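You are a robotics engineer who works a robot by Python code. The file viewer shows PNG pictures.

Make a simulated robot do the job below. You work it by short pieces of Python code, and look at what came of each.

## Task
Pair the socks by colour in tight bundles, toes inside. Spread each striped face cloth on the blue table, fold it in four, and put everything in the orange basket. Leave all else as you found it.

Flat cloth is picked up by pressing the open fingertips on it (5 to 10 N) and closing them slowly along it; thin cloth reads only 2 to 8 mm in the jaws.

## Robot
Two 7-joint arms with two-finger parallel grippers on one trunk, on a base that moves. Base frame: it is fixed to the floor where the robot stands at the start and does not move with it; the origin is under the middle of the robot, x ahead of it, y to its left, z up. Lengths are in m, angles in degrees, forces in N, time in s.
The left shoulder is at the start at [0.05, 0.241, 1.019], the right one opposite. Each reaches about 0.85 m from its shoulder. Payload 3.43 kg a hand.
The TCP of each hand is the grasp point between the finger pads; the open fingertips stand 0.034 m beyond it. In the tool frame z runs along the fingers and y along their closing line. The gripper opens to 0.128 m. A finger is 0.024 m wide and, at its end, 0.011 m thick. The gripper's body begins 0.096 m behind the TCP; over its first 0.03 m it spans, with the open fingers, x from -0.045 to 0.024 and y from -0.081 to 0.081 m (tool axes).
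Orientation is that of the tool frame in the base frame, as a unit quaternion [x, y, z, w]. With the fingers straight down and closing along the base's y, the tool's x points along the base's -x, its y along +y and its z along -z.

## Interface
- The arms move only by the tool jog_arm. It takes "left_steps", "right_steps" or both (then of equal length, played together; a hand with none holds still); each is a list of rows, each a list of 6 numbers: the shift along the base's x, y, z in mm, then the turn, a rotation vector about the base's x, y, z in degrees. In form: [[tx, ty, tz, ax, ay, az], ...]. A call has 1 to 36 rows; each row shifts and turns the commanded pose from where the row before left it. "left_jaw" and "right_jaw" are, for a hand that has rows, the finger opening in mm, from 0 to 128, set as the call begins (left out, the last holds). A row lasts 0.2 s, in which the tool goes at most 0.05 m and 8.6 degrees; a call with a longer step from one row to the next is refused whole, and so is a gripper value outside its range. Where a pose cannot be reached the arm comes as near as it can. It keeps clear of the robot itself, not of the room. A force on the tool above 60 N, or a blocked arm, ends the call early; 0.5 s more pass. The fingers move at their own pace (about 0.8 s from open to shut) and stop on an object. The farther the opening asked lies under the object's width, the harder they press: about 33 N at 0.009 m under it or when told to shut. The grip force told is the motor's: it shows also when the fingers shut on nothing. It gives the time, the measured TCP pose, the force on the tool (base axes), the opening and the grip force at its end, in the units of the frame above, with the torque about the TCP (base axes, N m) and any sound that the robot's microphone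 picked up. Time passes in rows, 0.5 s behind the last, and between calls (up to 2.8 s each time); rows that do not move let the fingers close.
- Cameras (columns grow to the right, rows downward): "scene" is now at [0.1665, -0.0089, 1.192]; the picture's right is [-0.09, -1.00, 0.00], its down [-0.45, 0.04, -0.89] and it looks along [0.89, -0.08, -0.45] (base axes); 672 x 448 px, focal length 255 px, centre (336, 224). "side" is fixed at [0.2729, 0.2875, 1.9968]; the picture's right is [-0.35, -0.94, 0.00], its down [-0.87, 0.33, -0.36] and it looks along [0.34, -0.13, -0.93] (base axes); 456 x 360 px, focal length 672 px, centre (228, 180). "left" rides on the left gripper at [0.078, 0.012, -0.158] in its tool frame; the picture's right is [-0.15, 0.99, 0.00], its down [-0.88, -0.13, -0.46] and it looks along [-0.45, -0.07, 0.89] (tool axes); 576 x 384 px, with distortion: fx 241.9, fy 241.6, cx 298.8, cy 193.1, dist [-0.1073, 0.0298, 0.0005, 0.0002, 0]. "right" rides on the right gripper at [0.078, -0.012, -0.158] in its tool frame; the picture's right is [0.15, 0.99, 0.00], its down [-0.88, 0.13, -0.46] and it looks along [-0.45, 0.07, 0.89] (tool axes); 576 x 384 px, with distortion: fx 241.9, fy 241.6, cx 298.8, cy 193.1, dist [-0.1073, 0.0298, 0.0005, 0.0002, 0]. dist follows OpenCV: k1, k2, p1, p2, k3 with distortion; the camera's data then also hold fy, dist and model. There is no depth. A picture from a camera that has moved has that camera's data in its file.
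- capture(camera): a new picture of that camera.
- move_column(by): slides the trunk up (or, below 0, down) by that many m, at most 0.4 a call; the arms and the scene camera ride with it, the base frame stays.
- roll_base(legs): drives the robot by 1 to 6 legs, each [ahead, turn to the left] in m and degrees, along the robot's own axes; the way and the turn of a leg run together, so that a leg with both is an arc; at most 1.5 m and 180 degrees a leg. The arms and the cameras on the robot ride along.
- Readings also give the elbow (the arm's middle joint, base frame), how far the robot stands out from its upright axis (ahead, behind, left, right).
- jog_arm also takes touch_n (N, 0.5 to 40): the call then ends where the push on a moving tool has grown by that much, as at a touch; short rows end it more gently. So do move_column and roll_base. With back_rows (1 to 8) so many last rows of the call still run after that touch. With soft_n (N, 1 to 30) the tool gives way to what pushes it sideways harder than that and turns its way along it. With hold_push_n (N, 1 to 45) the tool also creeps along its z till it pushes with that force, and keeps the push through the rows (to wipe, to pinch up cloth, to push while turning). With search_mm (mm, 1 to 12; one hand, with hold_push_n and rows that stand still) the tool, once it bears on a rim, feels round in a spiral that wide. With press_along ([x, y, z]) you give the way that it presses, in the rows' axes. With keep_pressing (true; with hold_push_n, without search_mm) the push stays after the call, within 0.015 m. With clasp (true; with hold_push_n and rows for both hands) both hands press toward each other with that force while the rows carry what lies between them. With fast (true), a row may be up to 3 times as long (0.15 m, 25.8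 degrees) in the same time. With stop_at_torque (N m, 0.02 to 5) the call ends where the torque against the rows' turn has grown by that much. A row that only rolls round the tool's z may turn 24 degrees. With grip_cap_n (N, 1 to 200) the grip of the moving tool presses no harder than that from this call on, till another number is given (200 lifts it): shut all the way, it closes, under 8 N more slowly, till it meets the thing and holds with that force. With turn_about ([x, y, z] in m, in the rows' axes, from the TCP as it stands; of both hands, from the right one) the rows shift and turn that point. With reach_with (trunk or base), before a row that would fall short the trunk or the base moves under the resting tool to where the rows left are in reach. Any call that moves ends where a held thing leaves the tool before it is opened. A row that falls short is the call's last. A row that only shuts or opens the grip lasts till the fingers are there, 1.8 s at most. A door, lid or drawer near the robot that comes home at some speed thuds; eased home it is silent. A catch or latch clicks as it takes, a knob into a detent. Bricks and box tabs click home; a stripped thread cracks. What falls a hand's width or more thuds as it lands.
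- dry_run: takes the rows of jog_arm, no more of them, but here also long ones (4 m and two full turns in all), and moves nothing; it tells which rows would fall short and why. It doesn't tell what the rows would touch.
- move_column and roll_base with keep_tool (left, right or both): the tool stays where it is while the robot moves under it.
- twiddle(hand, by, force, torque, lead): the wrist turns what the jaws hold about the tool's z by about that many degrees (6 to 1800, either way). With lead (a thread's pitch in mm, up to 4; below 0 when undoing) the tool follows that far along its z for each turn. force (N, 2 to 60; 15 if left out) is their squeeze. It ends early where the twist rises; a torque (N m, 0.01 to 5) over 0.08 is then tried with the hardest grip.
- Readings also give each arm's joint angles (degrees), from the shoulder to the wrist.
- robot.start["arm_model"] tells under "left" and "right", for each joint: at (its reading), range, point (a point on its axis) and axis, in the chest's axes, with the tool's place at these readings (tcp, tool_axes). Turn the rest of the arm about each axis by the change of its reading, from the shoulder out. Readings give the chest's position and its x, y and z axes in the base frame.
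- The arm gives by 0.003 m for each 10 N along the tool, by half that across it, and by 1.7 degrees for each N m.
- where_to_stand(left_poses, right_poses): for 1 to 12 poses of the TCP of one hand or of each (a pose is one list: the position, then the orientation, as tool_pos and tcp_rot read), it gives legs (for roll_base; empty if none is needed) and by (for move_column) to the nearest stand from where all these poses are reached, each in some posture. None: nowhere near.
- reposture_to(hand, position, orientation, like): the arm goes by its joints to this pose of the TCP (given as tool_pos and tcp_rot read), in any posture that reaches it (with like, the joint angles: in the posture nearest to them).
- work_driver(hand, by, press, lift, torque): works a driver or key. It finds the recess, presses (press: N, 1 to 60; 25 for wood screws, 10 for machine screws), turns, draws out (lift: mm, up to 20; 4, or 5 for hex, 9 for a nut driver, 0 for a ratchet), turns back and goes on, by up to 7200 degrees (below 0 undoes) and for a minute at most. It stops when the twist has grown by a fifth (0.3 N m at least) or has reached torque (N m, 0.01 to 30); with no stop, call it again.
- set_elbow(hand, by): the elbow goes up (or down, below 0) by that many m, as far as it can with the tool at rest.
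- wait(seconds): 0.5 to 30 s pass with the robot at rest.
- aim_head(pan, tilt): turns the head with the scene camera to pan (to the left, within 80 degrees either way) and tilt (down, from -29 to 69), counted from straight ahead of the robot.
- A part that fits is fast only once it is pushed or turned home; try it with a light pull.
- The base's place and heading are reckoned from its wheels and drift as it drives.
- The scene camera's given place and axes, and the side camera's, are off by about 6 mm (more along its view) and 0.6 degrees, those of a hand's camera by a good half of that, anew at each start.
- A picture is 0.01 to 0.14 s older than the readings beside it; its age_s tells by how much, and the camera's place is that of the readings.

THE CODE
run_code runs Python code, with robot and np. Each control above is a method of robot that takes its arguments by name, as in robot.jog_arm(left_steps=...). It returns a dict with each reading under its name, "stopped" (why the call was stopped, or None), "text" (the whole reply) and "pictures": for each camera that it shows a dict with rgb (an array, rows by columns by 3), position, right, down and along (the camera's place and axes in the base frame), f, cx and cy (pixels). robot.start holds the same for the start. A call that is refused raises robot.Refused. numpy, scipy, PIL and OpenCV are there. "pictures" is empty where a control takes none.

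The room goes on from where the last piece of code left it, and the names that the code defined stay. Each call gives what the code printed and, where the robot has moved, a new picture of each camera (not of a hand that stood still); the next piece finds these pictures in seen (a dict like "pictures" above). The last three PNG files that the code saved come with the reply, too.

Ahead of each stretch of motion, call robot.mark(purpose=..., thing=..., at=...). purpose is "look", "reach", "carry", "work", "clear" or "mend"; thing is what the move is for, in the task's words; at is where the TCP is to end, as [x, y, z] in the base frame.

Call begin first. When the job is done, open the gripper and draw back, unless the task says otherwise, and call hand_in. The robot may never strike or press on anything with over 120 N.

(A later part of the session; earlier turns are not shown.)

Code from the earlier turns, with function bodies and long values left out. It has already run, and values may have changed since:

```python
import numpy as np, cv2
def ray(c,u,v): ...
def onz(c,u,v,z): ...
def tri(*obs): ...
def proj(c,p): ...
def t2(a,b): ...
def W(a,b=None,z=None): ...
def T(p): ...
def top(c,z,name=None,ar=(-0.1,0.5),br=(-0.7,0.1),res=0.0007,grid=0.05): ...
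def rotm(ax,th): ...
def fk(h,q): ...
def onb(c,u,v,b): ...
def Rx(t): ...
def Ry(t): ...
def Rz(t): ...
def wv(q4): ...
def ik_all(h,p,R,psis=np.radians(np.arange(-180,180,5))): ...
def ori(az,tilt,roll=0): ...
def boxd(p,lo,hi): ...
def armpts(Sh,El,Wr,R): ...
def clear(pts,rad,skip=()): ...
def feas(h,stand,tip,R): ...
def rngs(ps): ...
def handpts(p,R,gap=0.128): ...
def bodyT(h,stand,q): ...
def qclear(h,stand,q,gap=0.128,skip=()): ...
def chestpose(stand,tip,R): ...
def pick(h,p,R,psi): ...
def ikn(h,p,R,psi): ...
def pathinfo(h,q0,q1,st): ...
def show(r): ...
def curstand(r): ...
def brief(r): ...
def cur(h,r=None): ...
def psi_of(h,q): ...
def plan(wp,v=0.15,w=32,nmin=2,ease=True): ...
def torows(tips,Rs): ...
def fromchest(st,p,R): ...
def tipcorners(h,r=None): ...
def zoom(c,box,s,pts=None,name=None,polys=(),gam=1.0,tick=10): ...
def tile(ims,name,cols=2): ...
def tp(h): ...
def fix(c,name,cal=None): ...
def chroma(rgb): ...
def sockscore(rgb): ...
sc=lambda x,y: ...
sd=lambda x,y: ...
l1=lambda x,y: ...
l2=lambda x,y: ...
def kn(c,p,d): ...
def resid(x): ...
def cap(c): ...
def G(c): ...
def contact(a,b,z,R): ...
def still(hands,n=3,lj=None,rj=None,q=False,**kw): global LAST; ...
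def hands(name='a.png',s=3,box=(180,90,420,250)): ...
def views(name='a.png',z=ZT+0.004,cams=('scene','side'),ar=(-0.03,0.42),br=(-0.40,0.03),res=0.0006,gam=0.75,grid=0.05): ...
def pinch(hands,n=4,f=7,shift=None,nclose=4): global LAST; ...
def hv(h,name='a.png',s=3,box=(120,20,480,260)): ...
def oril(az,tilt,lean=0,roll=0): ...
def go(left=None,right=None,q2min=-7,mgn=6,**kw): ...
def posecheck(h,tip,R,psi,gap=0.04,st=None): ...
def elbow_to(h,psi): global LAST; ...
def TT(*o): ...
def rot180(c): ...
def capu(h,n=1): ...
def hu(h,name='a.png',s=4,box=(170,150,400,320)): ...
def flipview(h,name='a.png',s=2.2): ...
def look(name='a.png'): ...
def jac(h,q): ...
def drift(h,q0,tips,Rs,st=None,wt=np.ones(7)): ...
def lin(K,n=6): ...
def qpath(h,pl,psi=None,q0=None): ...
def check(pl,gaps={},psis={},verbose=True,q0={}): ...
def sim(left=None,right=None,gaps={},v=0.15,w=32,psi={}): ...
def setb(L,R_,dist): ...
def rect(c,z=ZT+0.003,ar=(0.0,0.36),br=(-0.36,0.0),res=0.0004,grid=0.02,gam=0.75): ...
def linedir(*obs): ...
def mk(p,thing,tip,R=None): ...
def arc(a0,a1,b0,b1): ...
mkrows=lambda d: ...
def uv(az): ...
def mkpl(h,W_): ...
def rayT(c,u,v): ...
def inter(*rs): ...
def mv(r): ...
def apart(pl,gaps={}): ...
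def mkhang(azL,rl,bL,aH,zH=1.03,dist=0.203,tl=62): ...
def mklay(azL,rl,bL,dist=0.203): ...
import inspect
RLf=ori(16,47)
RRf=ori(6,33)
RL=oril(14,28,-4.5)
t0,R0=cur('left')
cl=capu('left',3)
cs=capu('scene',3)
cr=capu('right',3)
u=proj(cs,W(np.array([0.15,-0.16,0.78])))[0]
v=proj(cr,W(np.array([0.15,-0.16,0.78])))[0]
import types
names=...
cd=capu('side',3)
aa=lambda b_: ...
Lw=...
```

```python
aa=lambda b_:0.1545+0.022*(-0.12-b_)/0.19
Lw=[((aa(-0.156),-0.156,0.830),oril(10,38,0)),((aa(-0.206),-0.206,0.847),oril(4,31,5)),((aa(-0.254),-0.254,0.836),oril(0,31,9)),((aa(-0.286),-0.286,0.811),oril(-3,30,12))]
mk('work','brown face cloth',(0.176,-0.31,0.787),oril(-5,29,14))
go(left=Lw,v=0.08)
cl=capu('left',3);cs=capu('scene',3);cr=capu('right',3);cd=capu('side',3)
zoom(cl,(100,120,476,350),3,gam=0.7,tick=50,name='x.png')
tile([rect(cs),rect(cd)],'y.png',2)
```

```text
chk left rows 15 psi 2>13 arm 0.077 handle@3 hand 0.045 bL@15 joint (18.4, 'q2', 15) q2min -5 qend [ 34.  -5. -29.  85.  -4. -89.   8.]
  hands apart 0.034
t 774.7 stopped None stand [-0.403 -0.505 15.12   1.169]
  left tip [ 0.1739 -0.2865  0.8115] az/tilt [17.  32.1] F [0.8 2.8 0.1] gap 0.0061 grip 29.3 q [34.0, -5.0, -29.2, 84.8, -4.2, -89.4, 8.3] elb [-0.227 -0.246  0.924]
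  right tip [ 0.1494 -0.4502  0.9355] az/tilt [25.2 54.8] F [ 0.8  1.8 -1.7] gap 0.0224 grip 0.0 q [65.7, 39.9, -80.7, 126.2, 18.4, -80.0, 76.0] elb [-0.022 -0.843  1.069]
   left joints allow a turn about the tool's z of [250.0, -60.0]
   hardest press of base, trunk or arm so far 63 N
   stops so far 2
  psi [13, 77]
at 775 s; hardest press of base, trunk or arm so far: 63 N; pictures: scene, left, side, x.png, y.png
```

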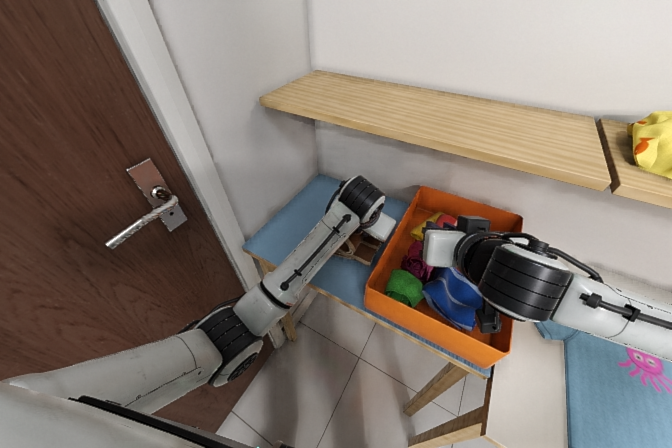

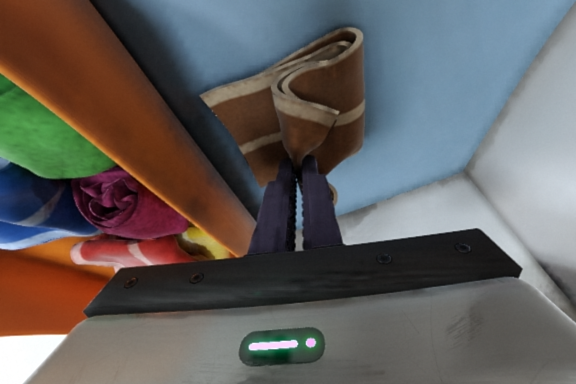

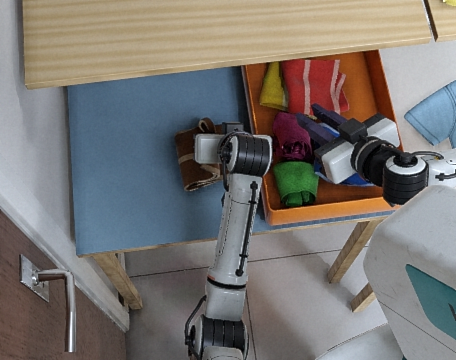

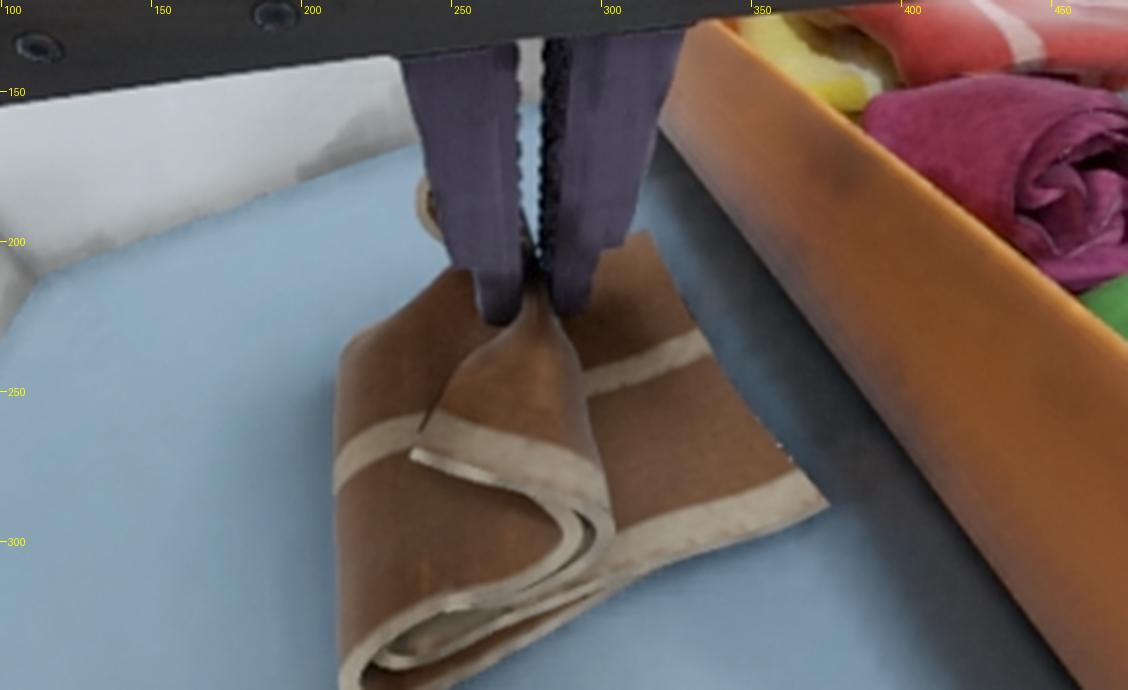

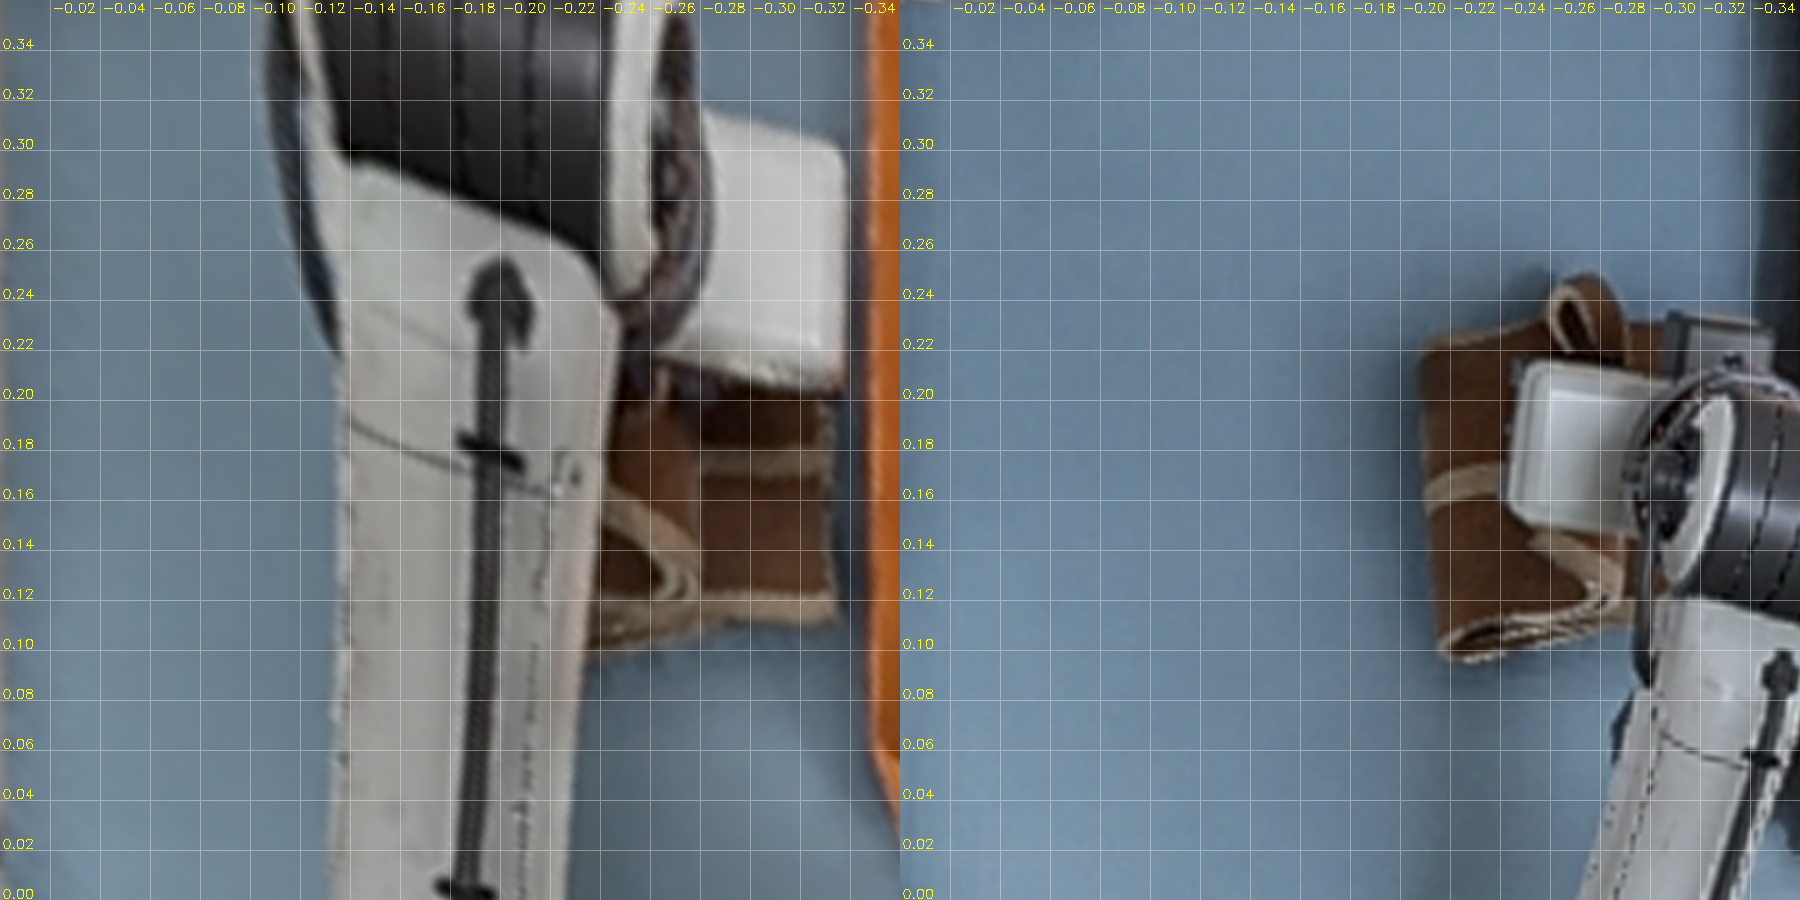

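```python
Lw=[((0.175,-0.301,0.799),oril(-4,29.5,13.5)),((0.1755,-0.310,0.788),oril(-5,29,14))]
go(left=Lw,v=0.05)
cl=capu('left',3);cs=capu('scene',3);cr=capu('right',3);cd=capu('side',3)
zoom(cl,(150,120,426,350),3.6,gam=0.7,tick=50,name='x.png')
tile([rect(cs),rect(cd)],'y.png',2)
```

```text
chk left rows 5 psi 13>13 arm 0.063 bL@5 hand 0.019 bL@5 joint (16.2, 'q2', 5) q2min -7 qend [ 34.  -7. -33.  80.  -6. -86.   9.]
  hands apart 0.011
t 776.0 stopped None stand [-0.403 -0.506 15.12   1.169]
  left tip [ 0.1756 -0.3091  0.7882] az/tilt [18.5 32.2] F [-0.3  2.5  3.3] gap 0.0061 grip 29.6 q [33.4, -6.7, -32.5, 80.6, -6.5, -86.3, 9.0] elb [-0.229 -0.257  0.922]
  right tip [ 0.1494 -0.4503  0.9354] az/tilt [25.2 54.8] F [ 0.8  1.8 -1.7] gap 0.0224 grip 0.0 q [65.7, 39.9, -80.7, 126.2, 18.4, -80.0, 76.0] elb [-0.022 -0.843  1.069]
   left joints allow a turn about the tool's z of [240.0, -50.0]
   hardest press of base, trunk or arm so far 63 N
   stops so far 2
  psi [13, 77]
at 776 s; hardest press of base, trunk or arm so far: 63 N; pictures: scene, left, side, x.png, y.png
```

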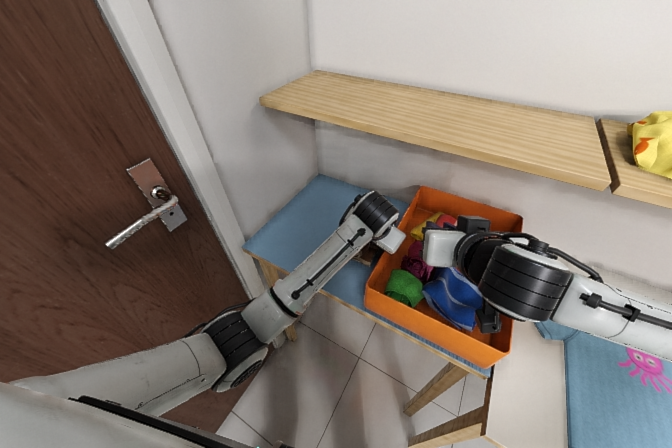

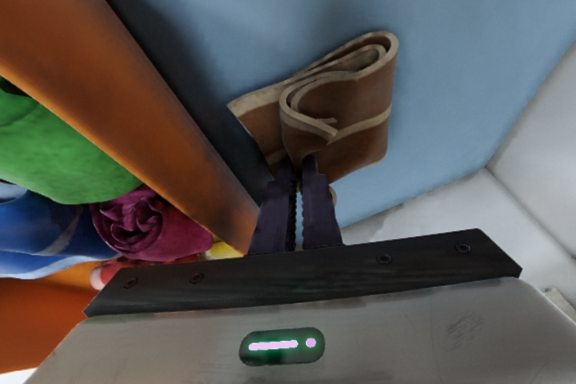

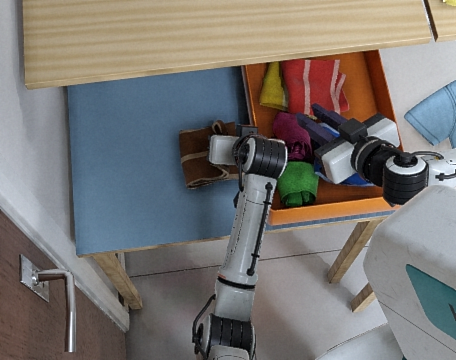

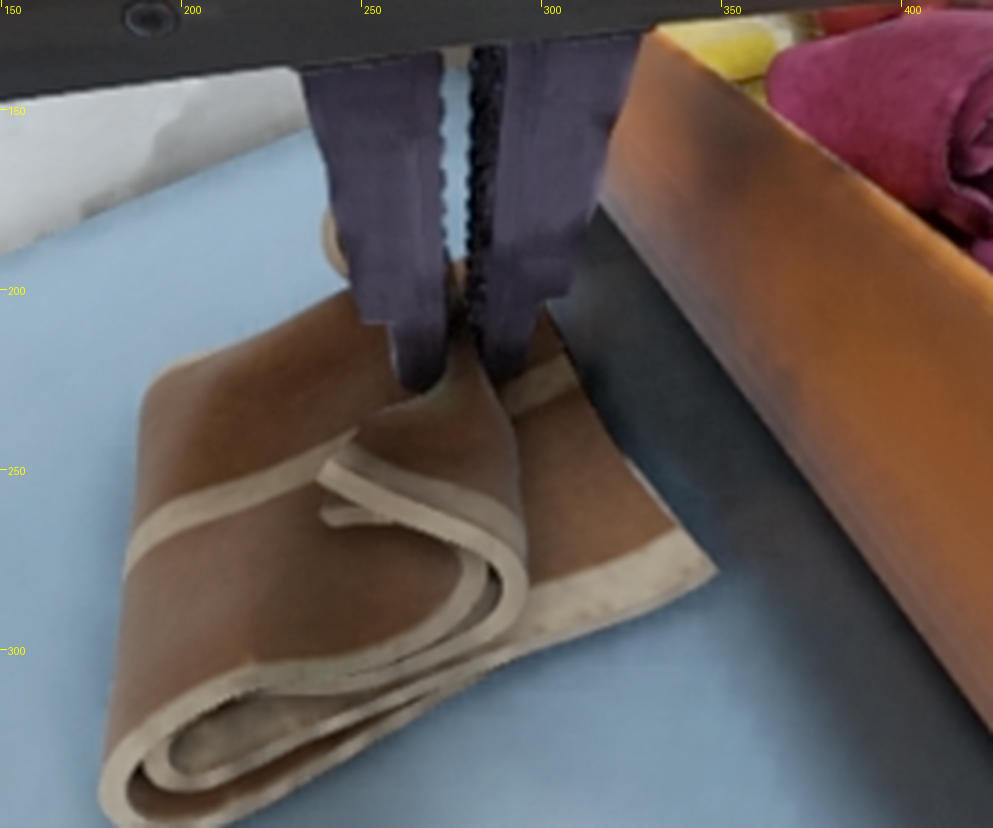

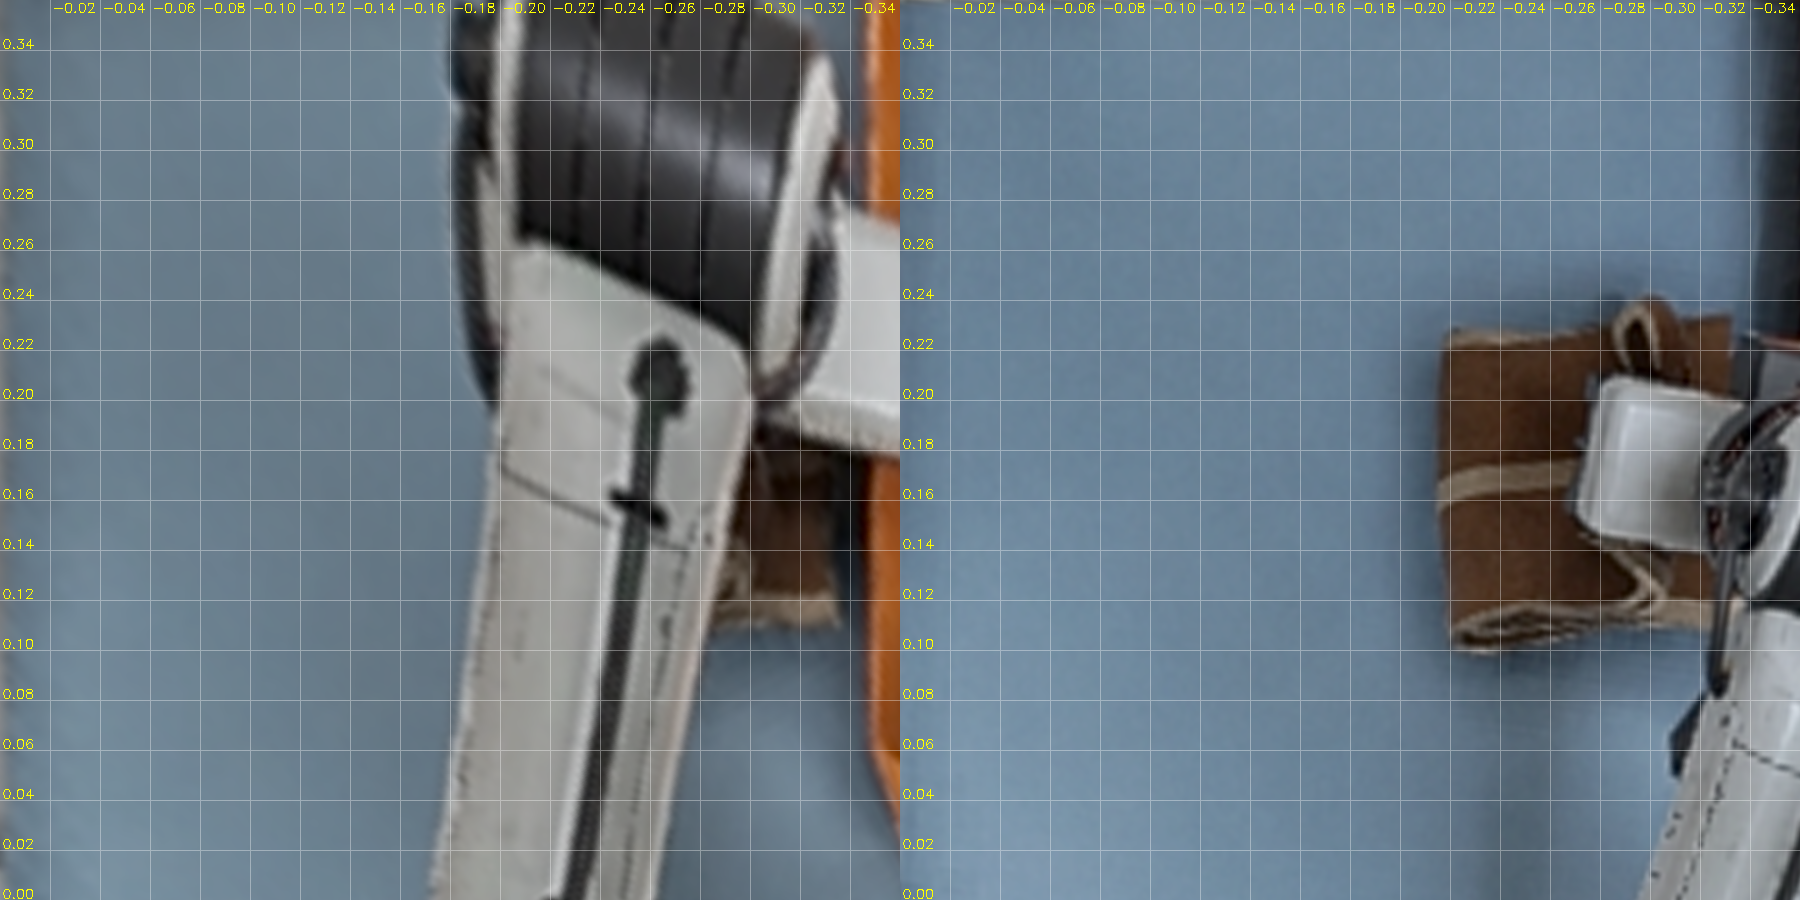

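```python
Lw=[((0.174,-0.317,0.7895),oril(-5,29,10)),((0.172,-0.323,0.796),oril(-5,29,5)),((0.170,-0.324,0.811),oril(-5,29,3))]
pl=sim(Lw,None,gaps={'left':17,'right':22},v=0.05)
go(left=Lw,v=0.05,dry=True)
```

```text
chk left rows 5 psi 13>9 arm 0.063 bL@0 hand 0.009 bL@3 joint (15.8, 'q2', 5) q2min -7 qend [ 34.  -7. -26.  85.   2. -90.   7.]
  hands apart 0.012
  left q2 min -7.2 margins [ 99.  16. 115.  59. 157.  25. 163.]
  chk left rows 5 psi 13>9 arm 0.063 bL@0 hand 0.014 bL@3 joint (15.8, 'q2', 5) q2min -7 qend [ 34.  -7. -26.  85.   2. -90.   7.]
  hands apart 0.012
  dry: every row is in reach
at 776 s; hardest press of base, trunk or arm so far: 63 N; pictures: scene, side
```

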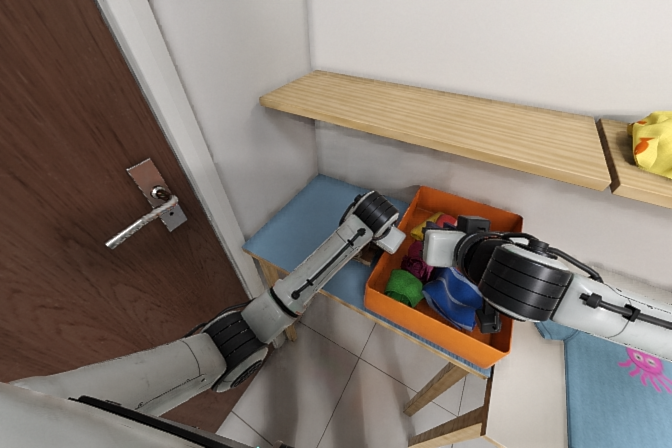

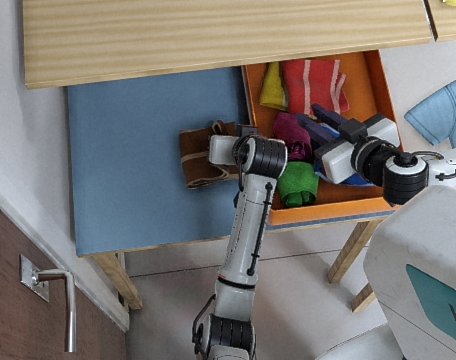

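```python
Lw=[((0.174,-0.316,0.7895),oril(-5,29,10.5)),((0.172,-0.3215,0.795),oril(-5.5,28,6)),((0.170,-0.3225,0.808),oril(-6,28,4))]
try:
    go(left=Lw,v=0.05,dry=True)
except Exception as e: print(e)
Q_=qpath('left',plan({'left':Lw},0.05,32));print(Q_[:,1].round(2))
if Q_[:,1].min()>-7:
    mk('clear','brown face cloth',Lw[-1][0],Lw[-1][1])
    still(['left'],2,lj=17,q=True)
    cl0=capu('left',2)
    go(left=Lw,v=0.04)
    cl=capu('left',3);cs=capu('scene',3);cr=capu('right',3);cd=capu('side',3)
    tile([zoom(cl0,(150,120,426,370),3,gam=0.7,tick=50),zoom(cl,(150,120,426,370),3,gam=0.7,tick=50)],'x.png')
    tile([rect(cs),rect(cd)],'y.png',2)
```

```text
left q2 min -7.3 margins [ 99.  16. 115.  60. 157.  25. 163.]
  chk left rows 4 psi 13>9 arm 0.063 bL@0 hand 0.015 bL@2 joint (15.7, 'q2', 2) q2min -7 qend [ 34.  -7. -26.  84.   2. -90.   6.]
  hands apart 0.012
  dry: every row is in reach
[-6.7  -6.9  -7.27 -7.2  -7.17]
at 776 s; hardest press of base, trunk or arm so far: 63 N; pictures: scene, side
```

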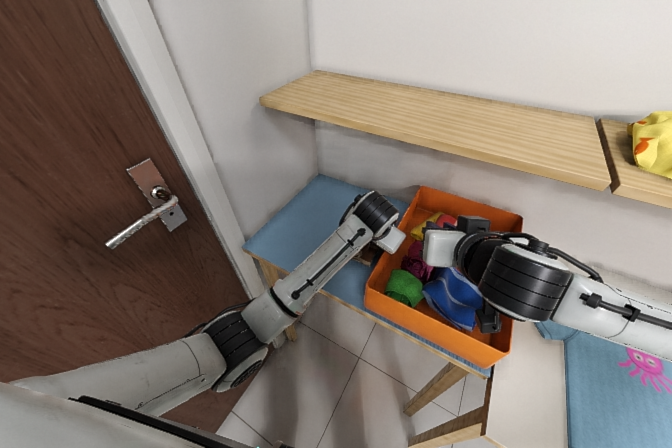

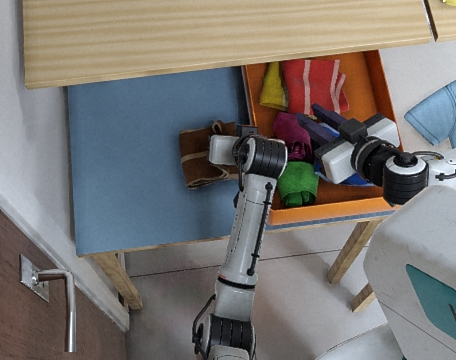

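```python
Lw=[((0.174,-0.316,0.7895),oril(-6.5,29,10)),((0.172,-0.3215,0.795),oril(-8,28,5)),((0.170,-0.3225,0.808),oril(-8.5,28,3))]
Q_=qpath('left',plan({'left':Lw},0.04,32));print(Q_[:,1].round(2))
pl=sim(Lw,None,gaps={'left':17,'right':22},v=0.04)
if Q_[:,1].min()>-7:
    mk('clear','brown face cloth',Lw[-1][0],Lw[-1][1])
    still(['left'],2,lj=17,q=True)
    cl0=capu('left',2)
    go(left=Lw,v=0.04)
    cl=capu('left',3);cs=capu('scene',3);cr=capu('right',3);cd=capu('side',3)
    tile([zoom(cl0,(150,120,426,370),3,gam=0.7,tick=50),zoom(cl,(150,120,426,370),3,gam=0.7,tick=50)],'x.png')
    tile([rect(cs),rect(cd)],'y.png',2)
```

```text
[-6.7  -6.58 -6.43 -6.35 -6.3  -6.29]
  chk left rows 5 psi 13>10 arm 0.063 bL@0 hand 0.011 bL@4 joint (16.3, 'q2', 0) q2min -7 qend [ 34.  -6. -25.  84.   5. -90.   4.]
  hands apart 0.012
  chk left rows 5 psi 13>10 arm 0.063 bL@0 hand 0.011 bL@4 joint (16.3, 'q2', 0) q2min -7 qend [ 34.  -6. -25.  84.   5. -90.   4.]
  hands apart 0.012
t 782.8 stopped None stand [-0.403 -0.505 15.12   1.169]
  left tip [ 0.1705 -0.3229  0.808 ] az/tilt [-2.7 27.9] F [0.4 2.1 0. ] gap 0.0173 grip 0.1 q [34.6, -6.5, -25.4, 83.6, 4.9, -89.9, 3.7] elb [-0.224 -0.253  0.927]
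  right tip [ 0.1495 -0.4502  0.9354] az/tilt [25.2 54.8] F [ 0.9  1.9 -1.7] gap 0.0224 grip 0.0 q [65.7, 39.9, -80.7, 126.2, 18.4, -80.0, 76.0] elb [-0.022 -0.843  1.069]
   left joints allow a turn about the tool's z of [220.0, -50.0]
   hardest press of base, trunk or arm so far 63 N
   stops so far 2
  psi [9, 77]
at 783 s; hardest press of base, trunk or arm so far: 63 N; pictures: scene, left, side, x.png, y.png
```

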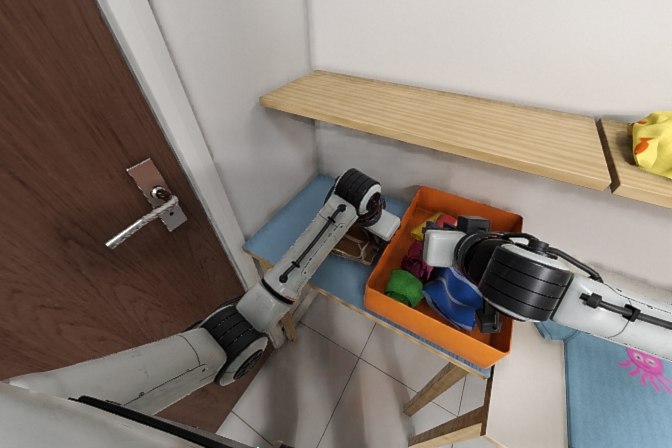

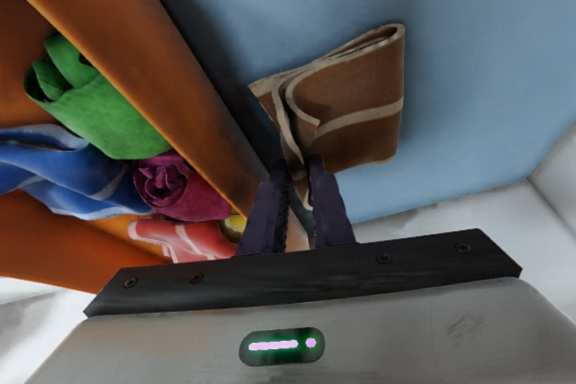

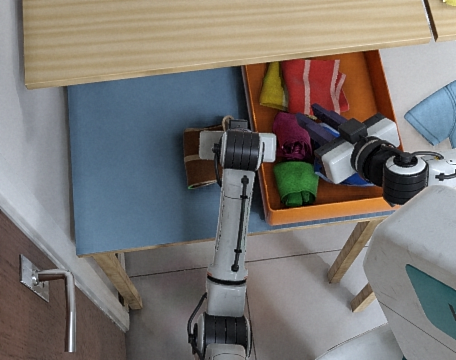

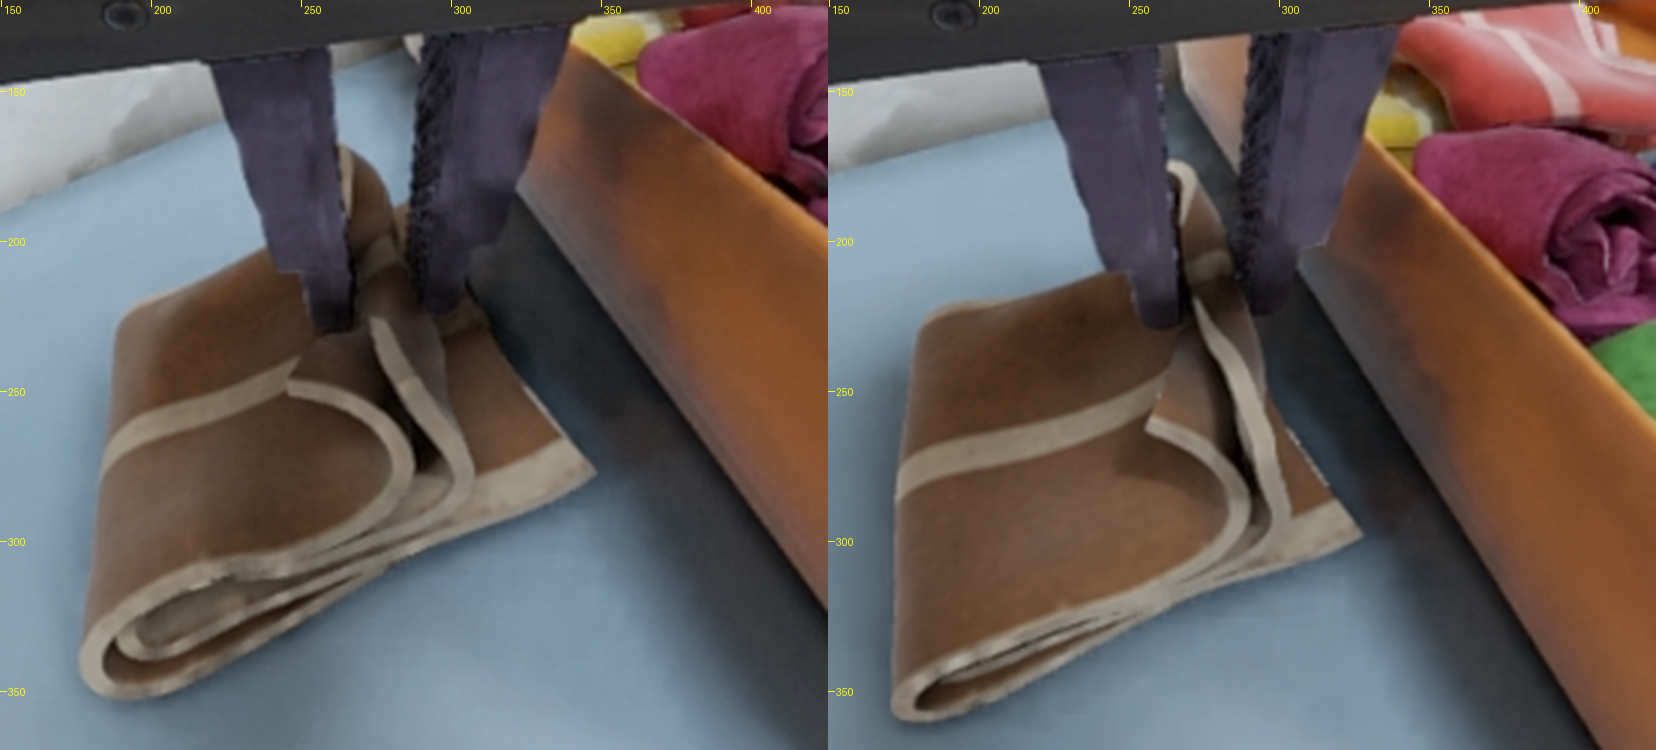

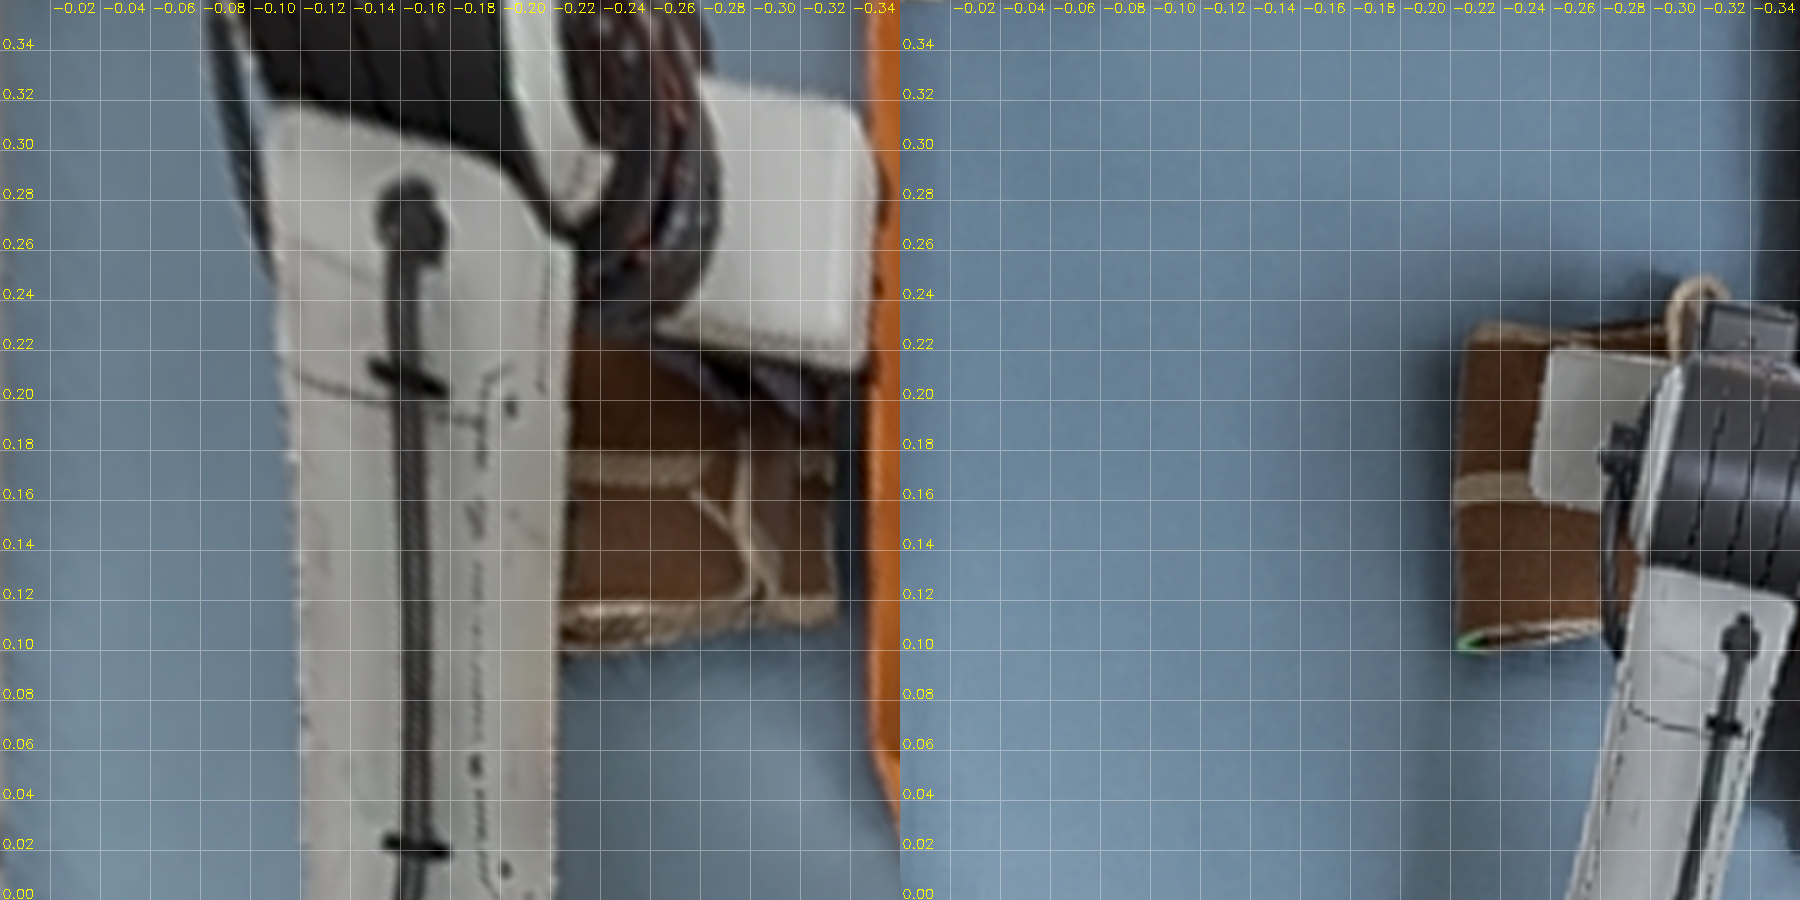

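```python
Lw=[((0.167,-0.3235,0.822),oril(-8.5,28,2.5)),((0.163,-0.322,0.84),oril(-8,29,2))]
pl=sim(Lw,None,gaps={'left':17,'right':22},v=0.05)
mk('clear','brown face cloth',Lw[-1][0],Lw[-1][1])
go(left=Lw,v=0.05)
cl=capu('left',3);cs=capu('scene',3);cr=capu('right',3);cd=capu('side',3)
zoom(cl,(150,150,426,384),3.6,gam=0.7,tick=50,name='x.png')
tile([rect(cs),rect(cd)],'y.png',2)
```

```text
chk left rows 5 psi 9>9 arm 0.078 shelf@2 hand 0.011 bL@2 joint (16.5, 'q2', 3) q2min -7 qend [ 35.  -6. -24.  89.   6. -95.   4.]
  hands apart 0.023
  chk left rows 5 psi 9>9 arm 0.078 shelf@2 hand 0.010 bL@2 joint (16.5, 'q2', 3) q2min -7 qend [ 35.  -6. -24.  89.   6. -95.   4.]
  hands apart 0.022
t 784.3 stopped None stand [-0.403 -0.505 15.12   1.169]
  left tip [ 0.1628 -0.322   0.8398] az/tilt [-4.6 29.1] F [1.5 2.7 1.3] gap 0.0173 grip 0.0 q [34.9, -6.4, -24.2, 89.2, 5.8, -94.5, 4.1] elb [-0.222 -0.25   0.928]
  right tip [ 0.1494 -0.4503  0.9354] az/tilt [25.2 54.8] F [ 0.9  1.9 -1.7] gap 0.0224 grip 0.1 q [65.7, 39.9, -80.7, 126.2, 18.4, -80.0, 76.0] elb [-0.022 -0.843  1.069]
   left joints allow a turn about the tool's z of [220.0, -50.0]
   hardest press of base, trunk or arm so far 63 N
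   stops so far 2
  psi [9, 77]
at 784 s; hardest press of base, trunk or arm so far: 63 N; pictures: scene, left, side, x.png, y.png
```

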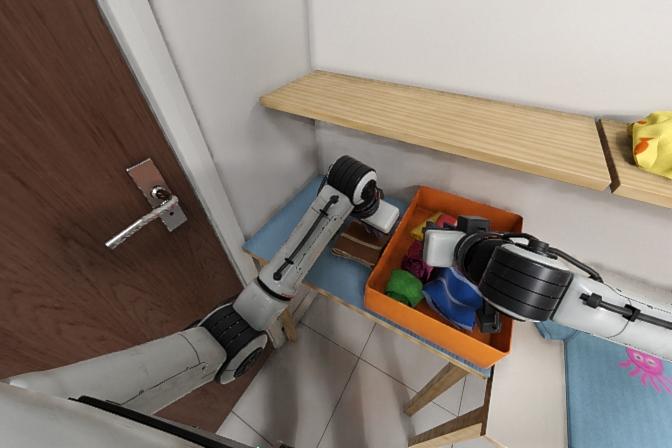

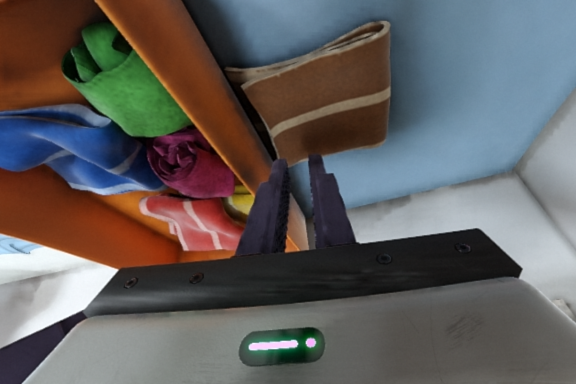

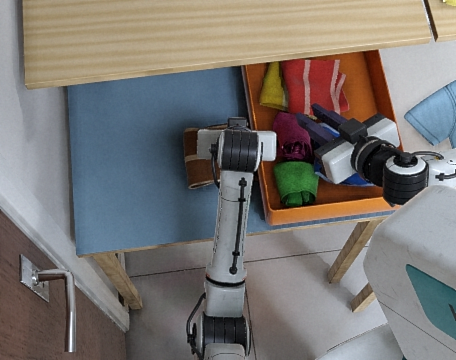

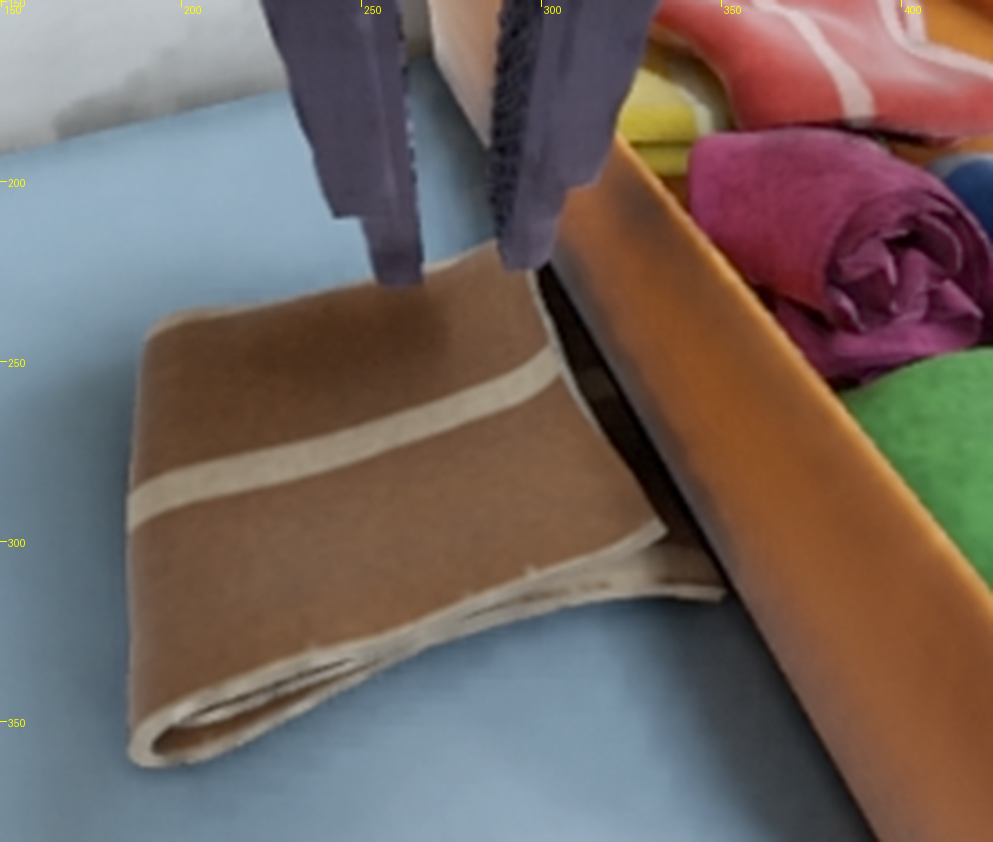

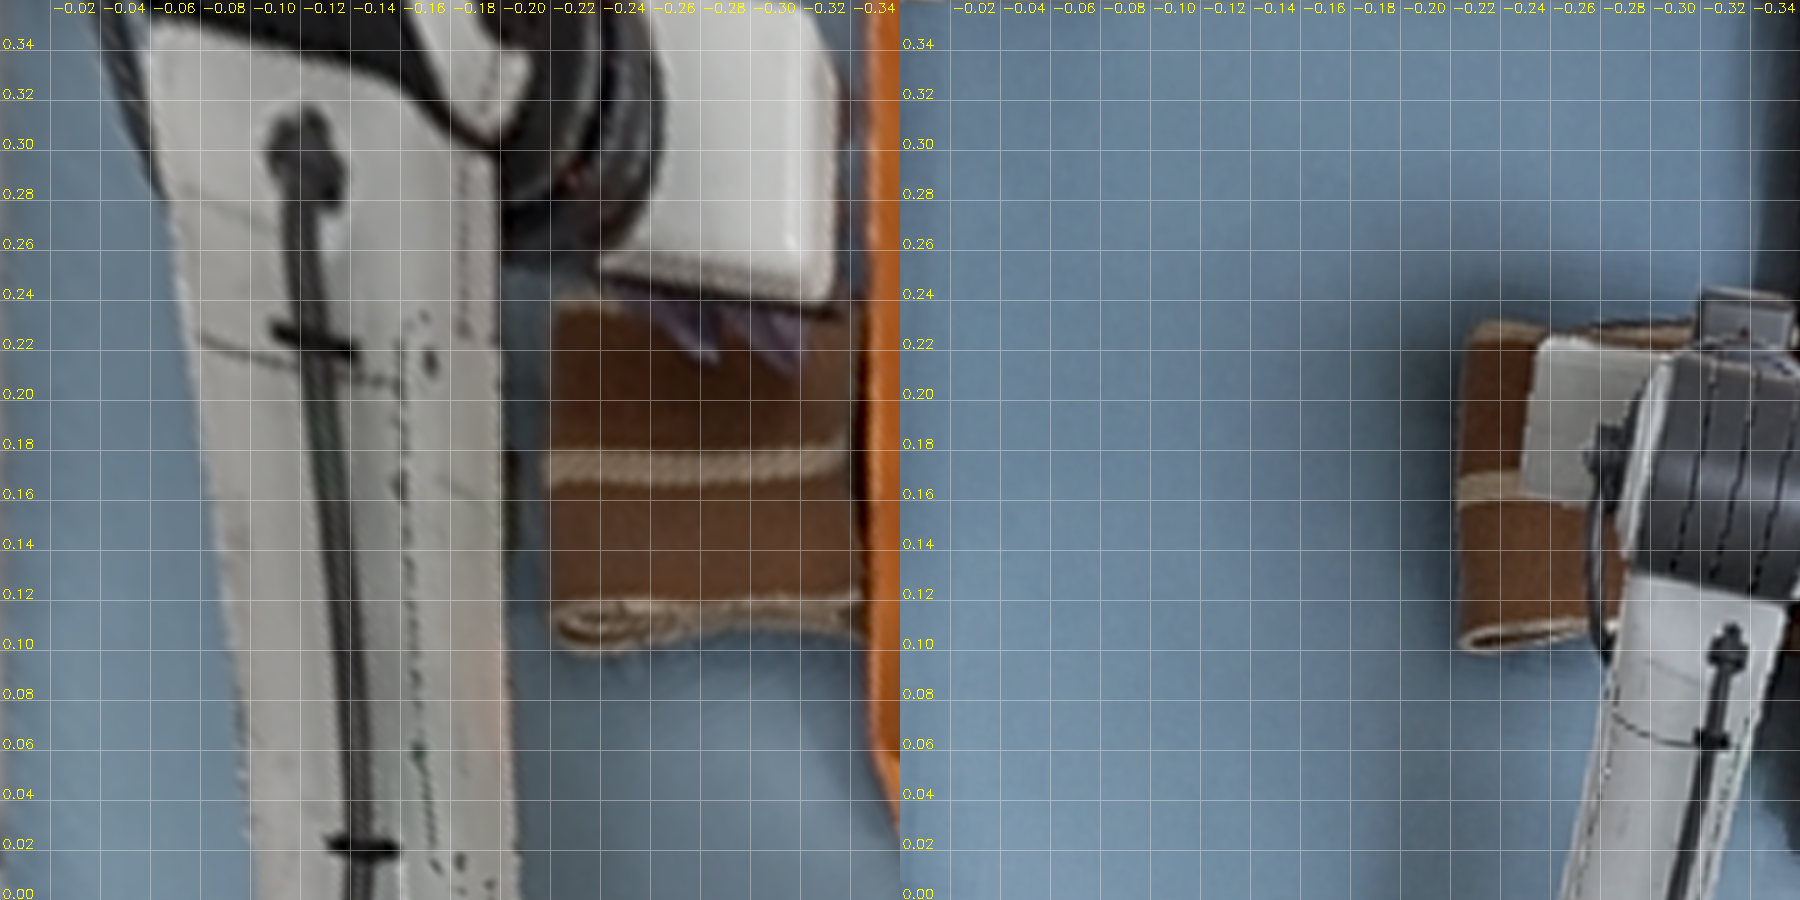

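```python
def S(c,box,s): return zoom(c,box,s,gam=0.6,tick=5)
cs=capu('scene',6)
u=proj(cs,W(np.array([0.15,-0.30,0.77])))[0];print(u)
S(cs,(u[0]-35,u[1]-30,u[0]+30,u[1]+28),14).save('x.png')
for nm,(u_,v_) in dict(top=(334,297),inner=(350,315),stripeR=(303,251),spineN=(187,358),spineF=(193,239),spineM=(185,291)).items():
    print(nm,[(z_,T(onz(cl,u_,v_,z_)).round(3)[:2]) for z_ in (0.765,0.775,0.785)])
```

```text
[363.6536 248.5691]
top [(0.765, array([ 0.117, -0.357])), (0.775, array([ 0.112, -0.354])), (0.785, array([ 0.106, -0.351]))]
inner [(0.765, array([ 0.097, -0.362])), (0.775, array([ 0.092, -0.359])), (0.785, array([ 0.088, -0.355]))]
stripeR [(0.765, array([ 0.179, -0.35 ])), (0.775, array([ 0.17 , -0.347])), (0.785, array([ 0.162, -0.344]))]
spineN [(0.765, array([ 0.104, -0.225])), (0.775, array([ 0.099, -0.228])), (0.785, array([ 0.094, -0.231]))]
spineF [(0.765, array([ 0.243, -0.229])), (0.775, array([ 0.232, -0.232])), (0.785, array([ 0.22 , -0.235]))]
spineM [(0.765, array([ 0.169, -0.222])), (0.775, array([ 0.161, -0.225])), (0.785, array([ 0.153, -0.229]))]
at 784 s; hardest press of base, trunk or arm so far: 63 N; pictures: x.png
```

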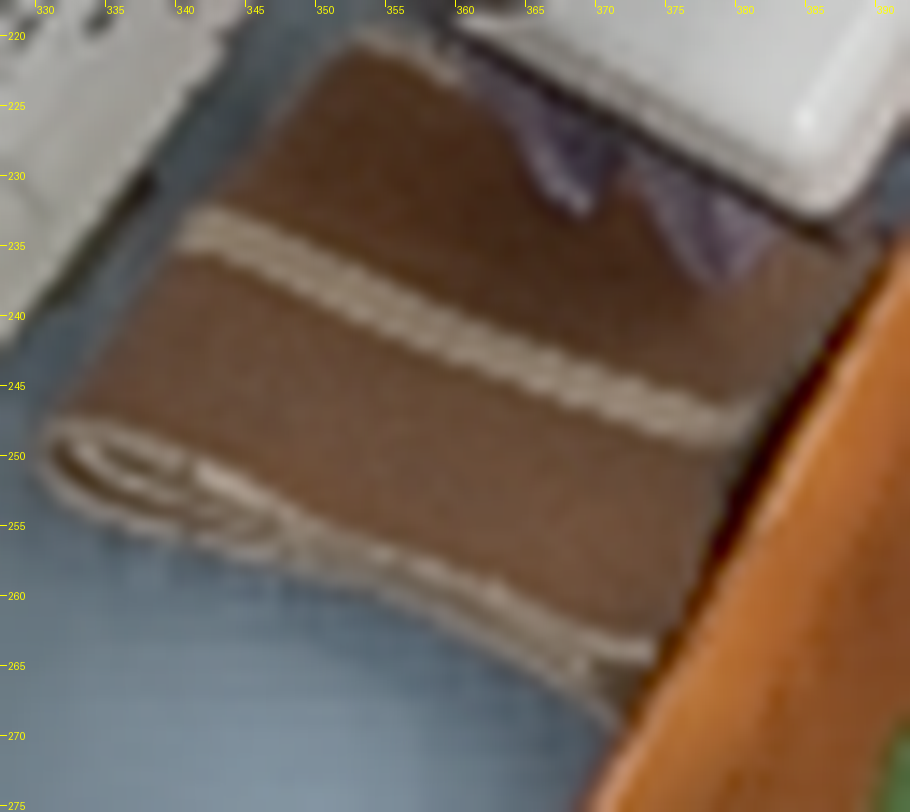

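```python
RR=oril(26,44,-6)
cS=contact(0.163,-0.238,0.7695,RR);print(cS)
Lw=[((0.145,-0.25,0.856),oril(0,38,0)),((0.112,-0.14,0.856),ori(10,54)),((0.095,-0.072,0.85),ori(16,63)),((0.095,-0.072,0.85),ori(16,63))]
Rw=[((0.155,-0.415,0.93),ori(25,53)),((0.160,-0.335,0.90),ori(25,48)),((0.165,-0.262,0.845),oril(26,45,-4)),(cS+[-0.003,0,0.026],RR)]
pl=sim(Lw,Rw,gaps={'left':17,'right':52},v=0.15)
go(left=Lw,right=Rw,v=0.15,dry=True)
```

```text
[ 0.1695 -0.234   0.7768]
  chk left rows 13 psi 9>14 arm 0.033 handle@10 hand 0.012 bL@0 joint (16.6, 'q2', 0) q2min -6 qend [  1.  12.   0. 114.   6. -52.   7.]
  chk right rows 13 psi 77>72 arm 0.083 bL@13 hand 0.037 bL@9 joint (15.3, 'q2', 13) q2min -8 qend [ 64.  -8. -88.  63.  21. -70.  69.]
  hands apart 0.023
  left q2 min -6.4 margins [ 67.  17. 123.  28. 156.  20. 165.]
  chk left rows 13 psi 9>14 arm 0.033 handle@10 hand 0.012 bL@0 joint (16.6, 'q2', 0) q2min -6 qend [  1.  12.   0. 114.   6. -52.   7.]
  chk right rows 13 psi 77>72 arm 0.083 bL@13 hand 0.038 bF@13 joint (15.3, 'q2', 13) q2min -8 qend [ 64.  -8. -88.  63.  21. -70.  69.]
  hands apart 0.023
  dry: every row is in reach
at 784 s; hardest press of base, trunk or arm so far: 63 N; pictures: scene, side
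```

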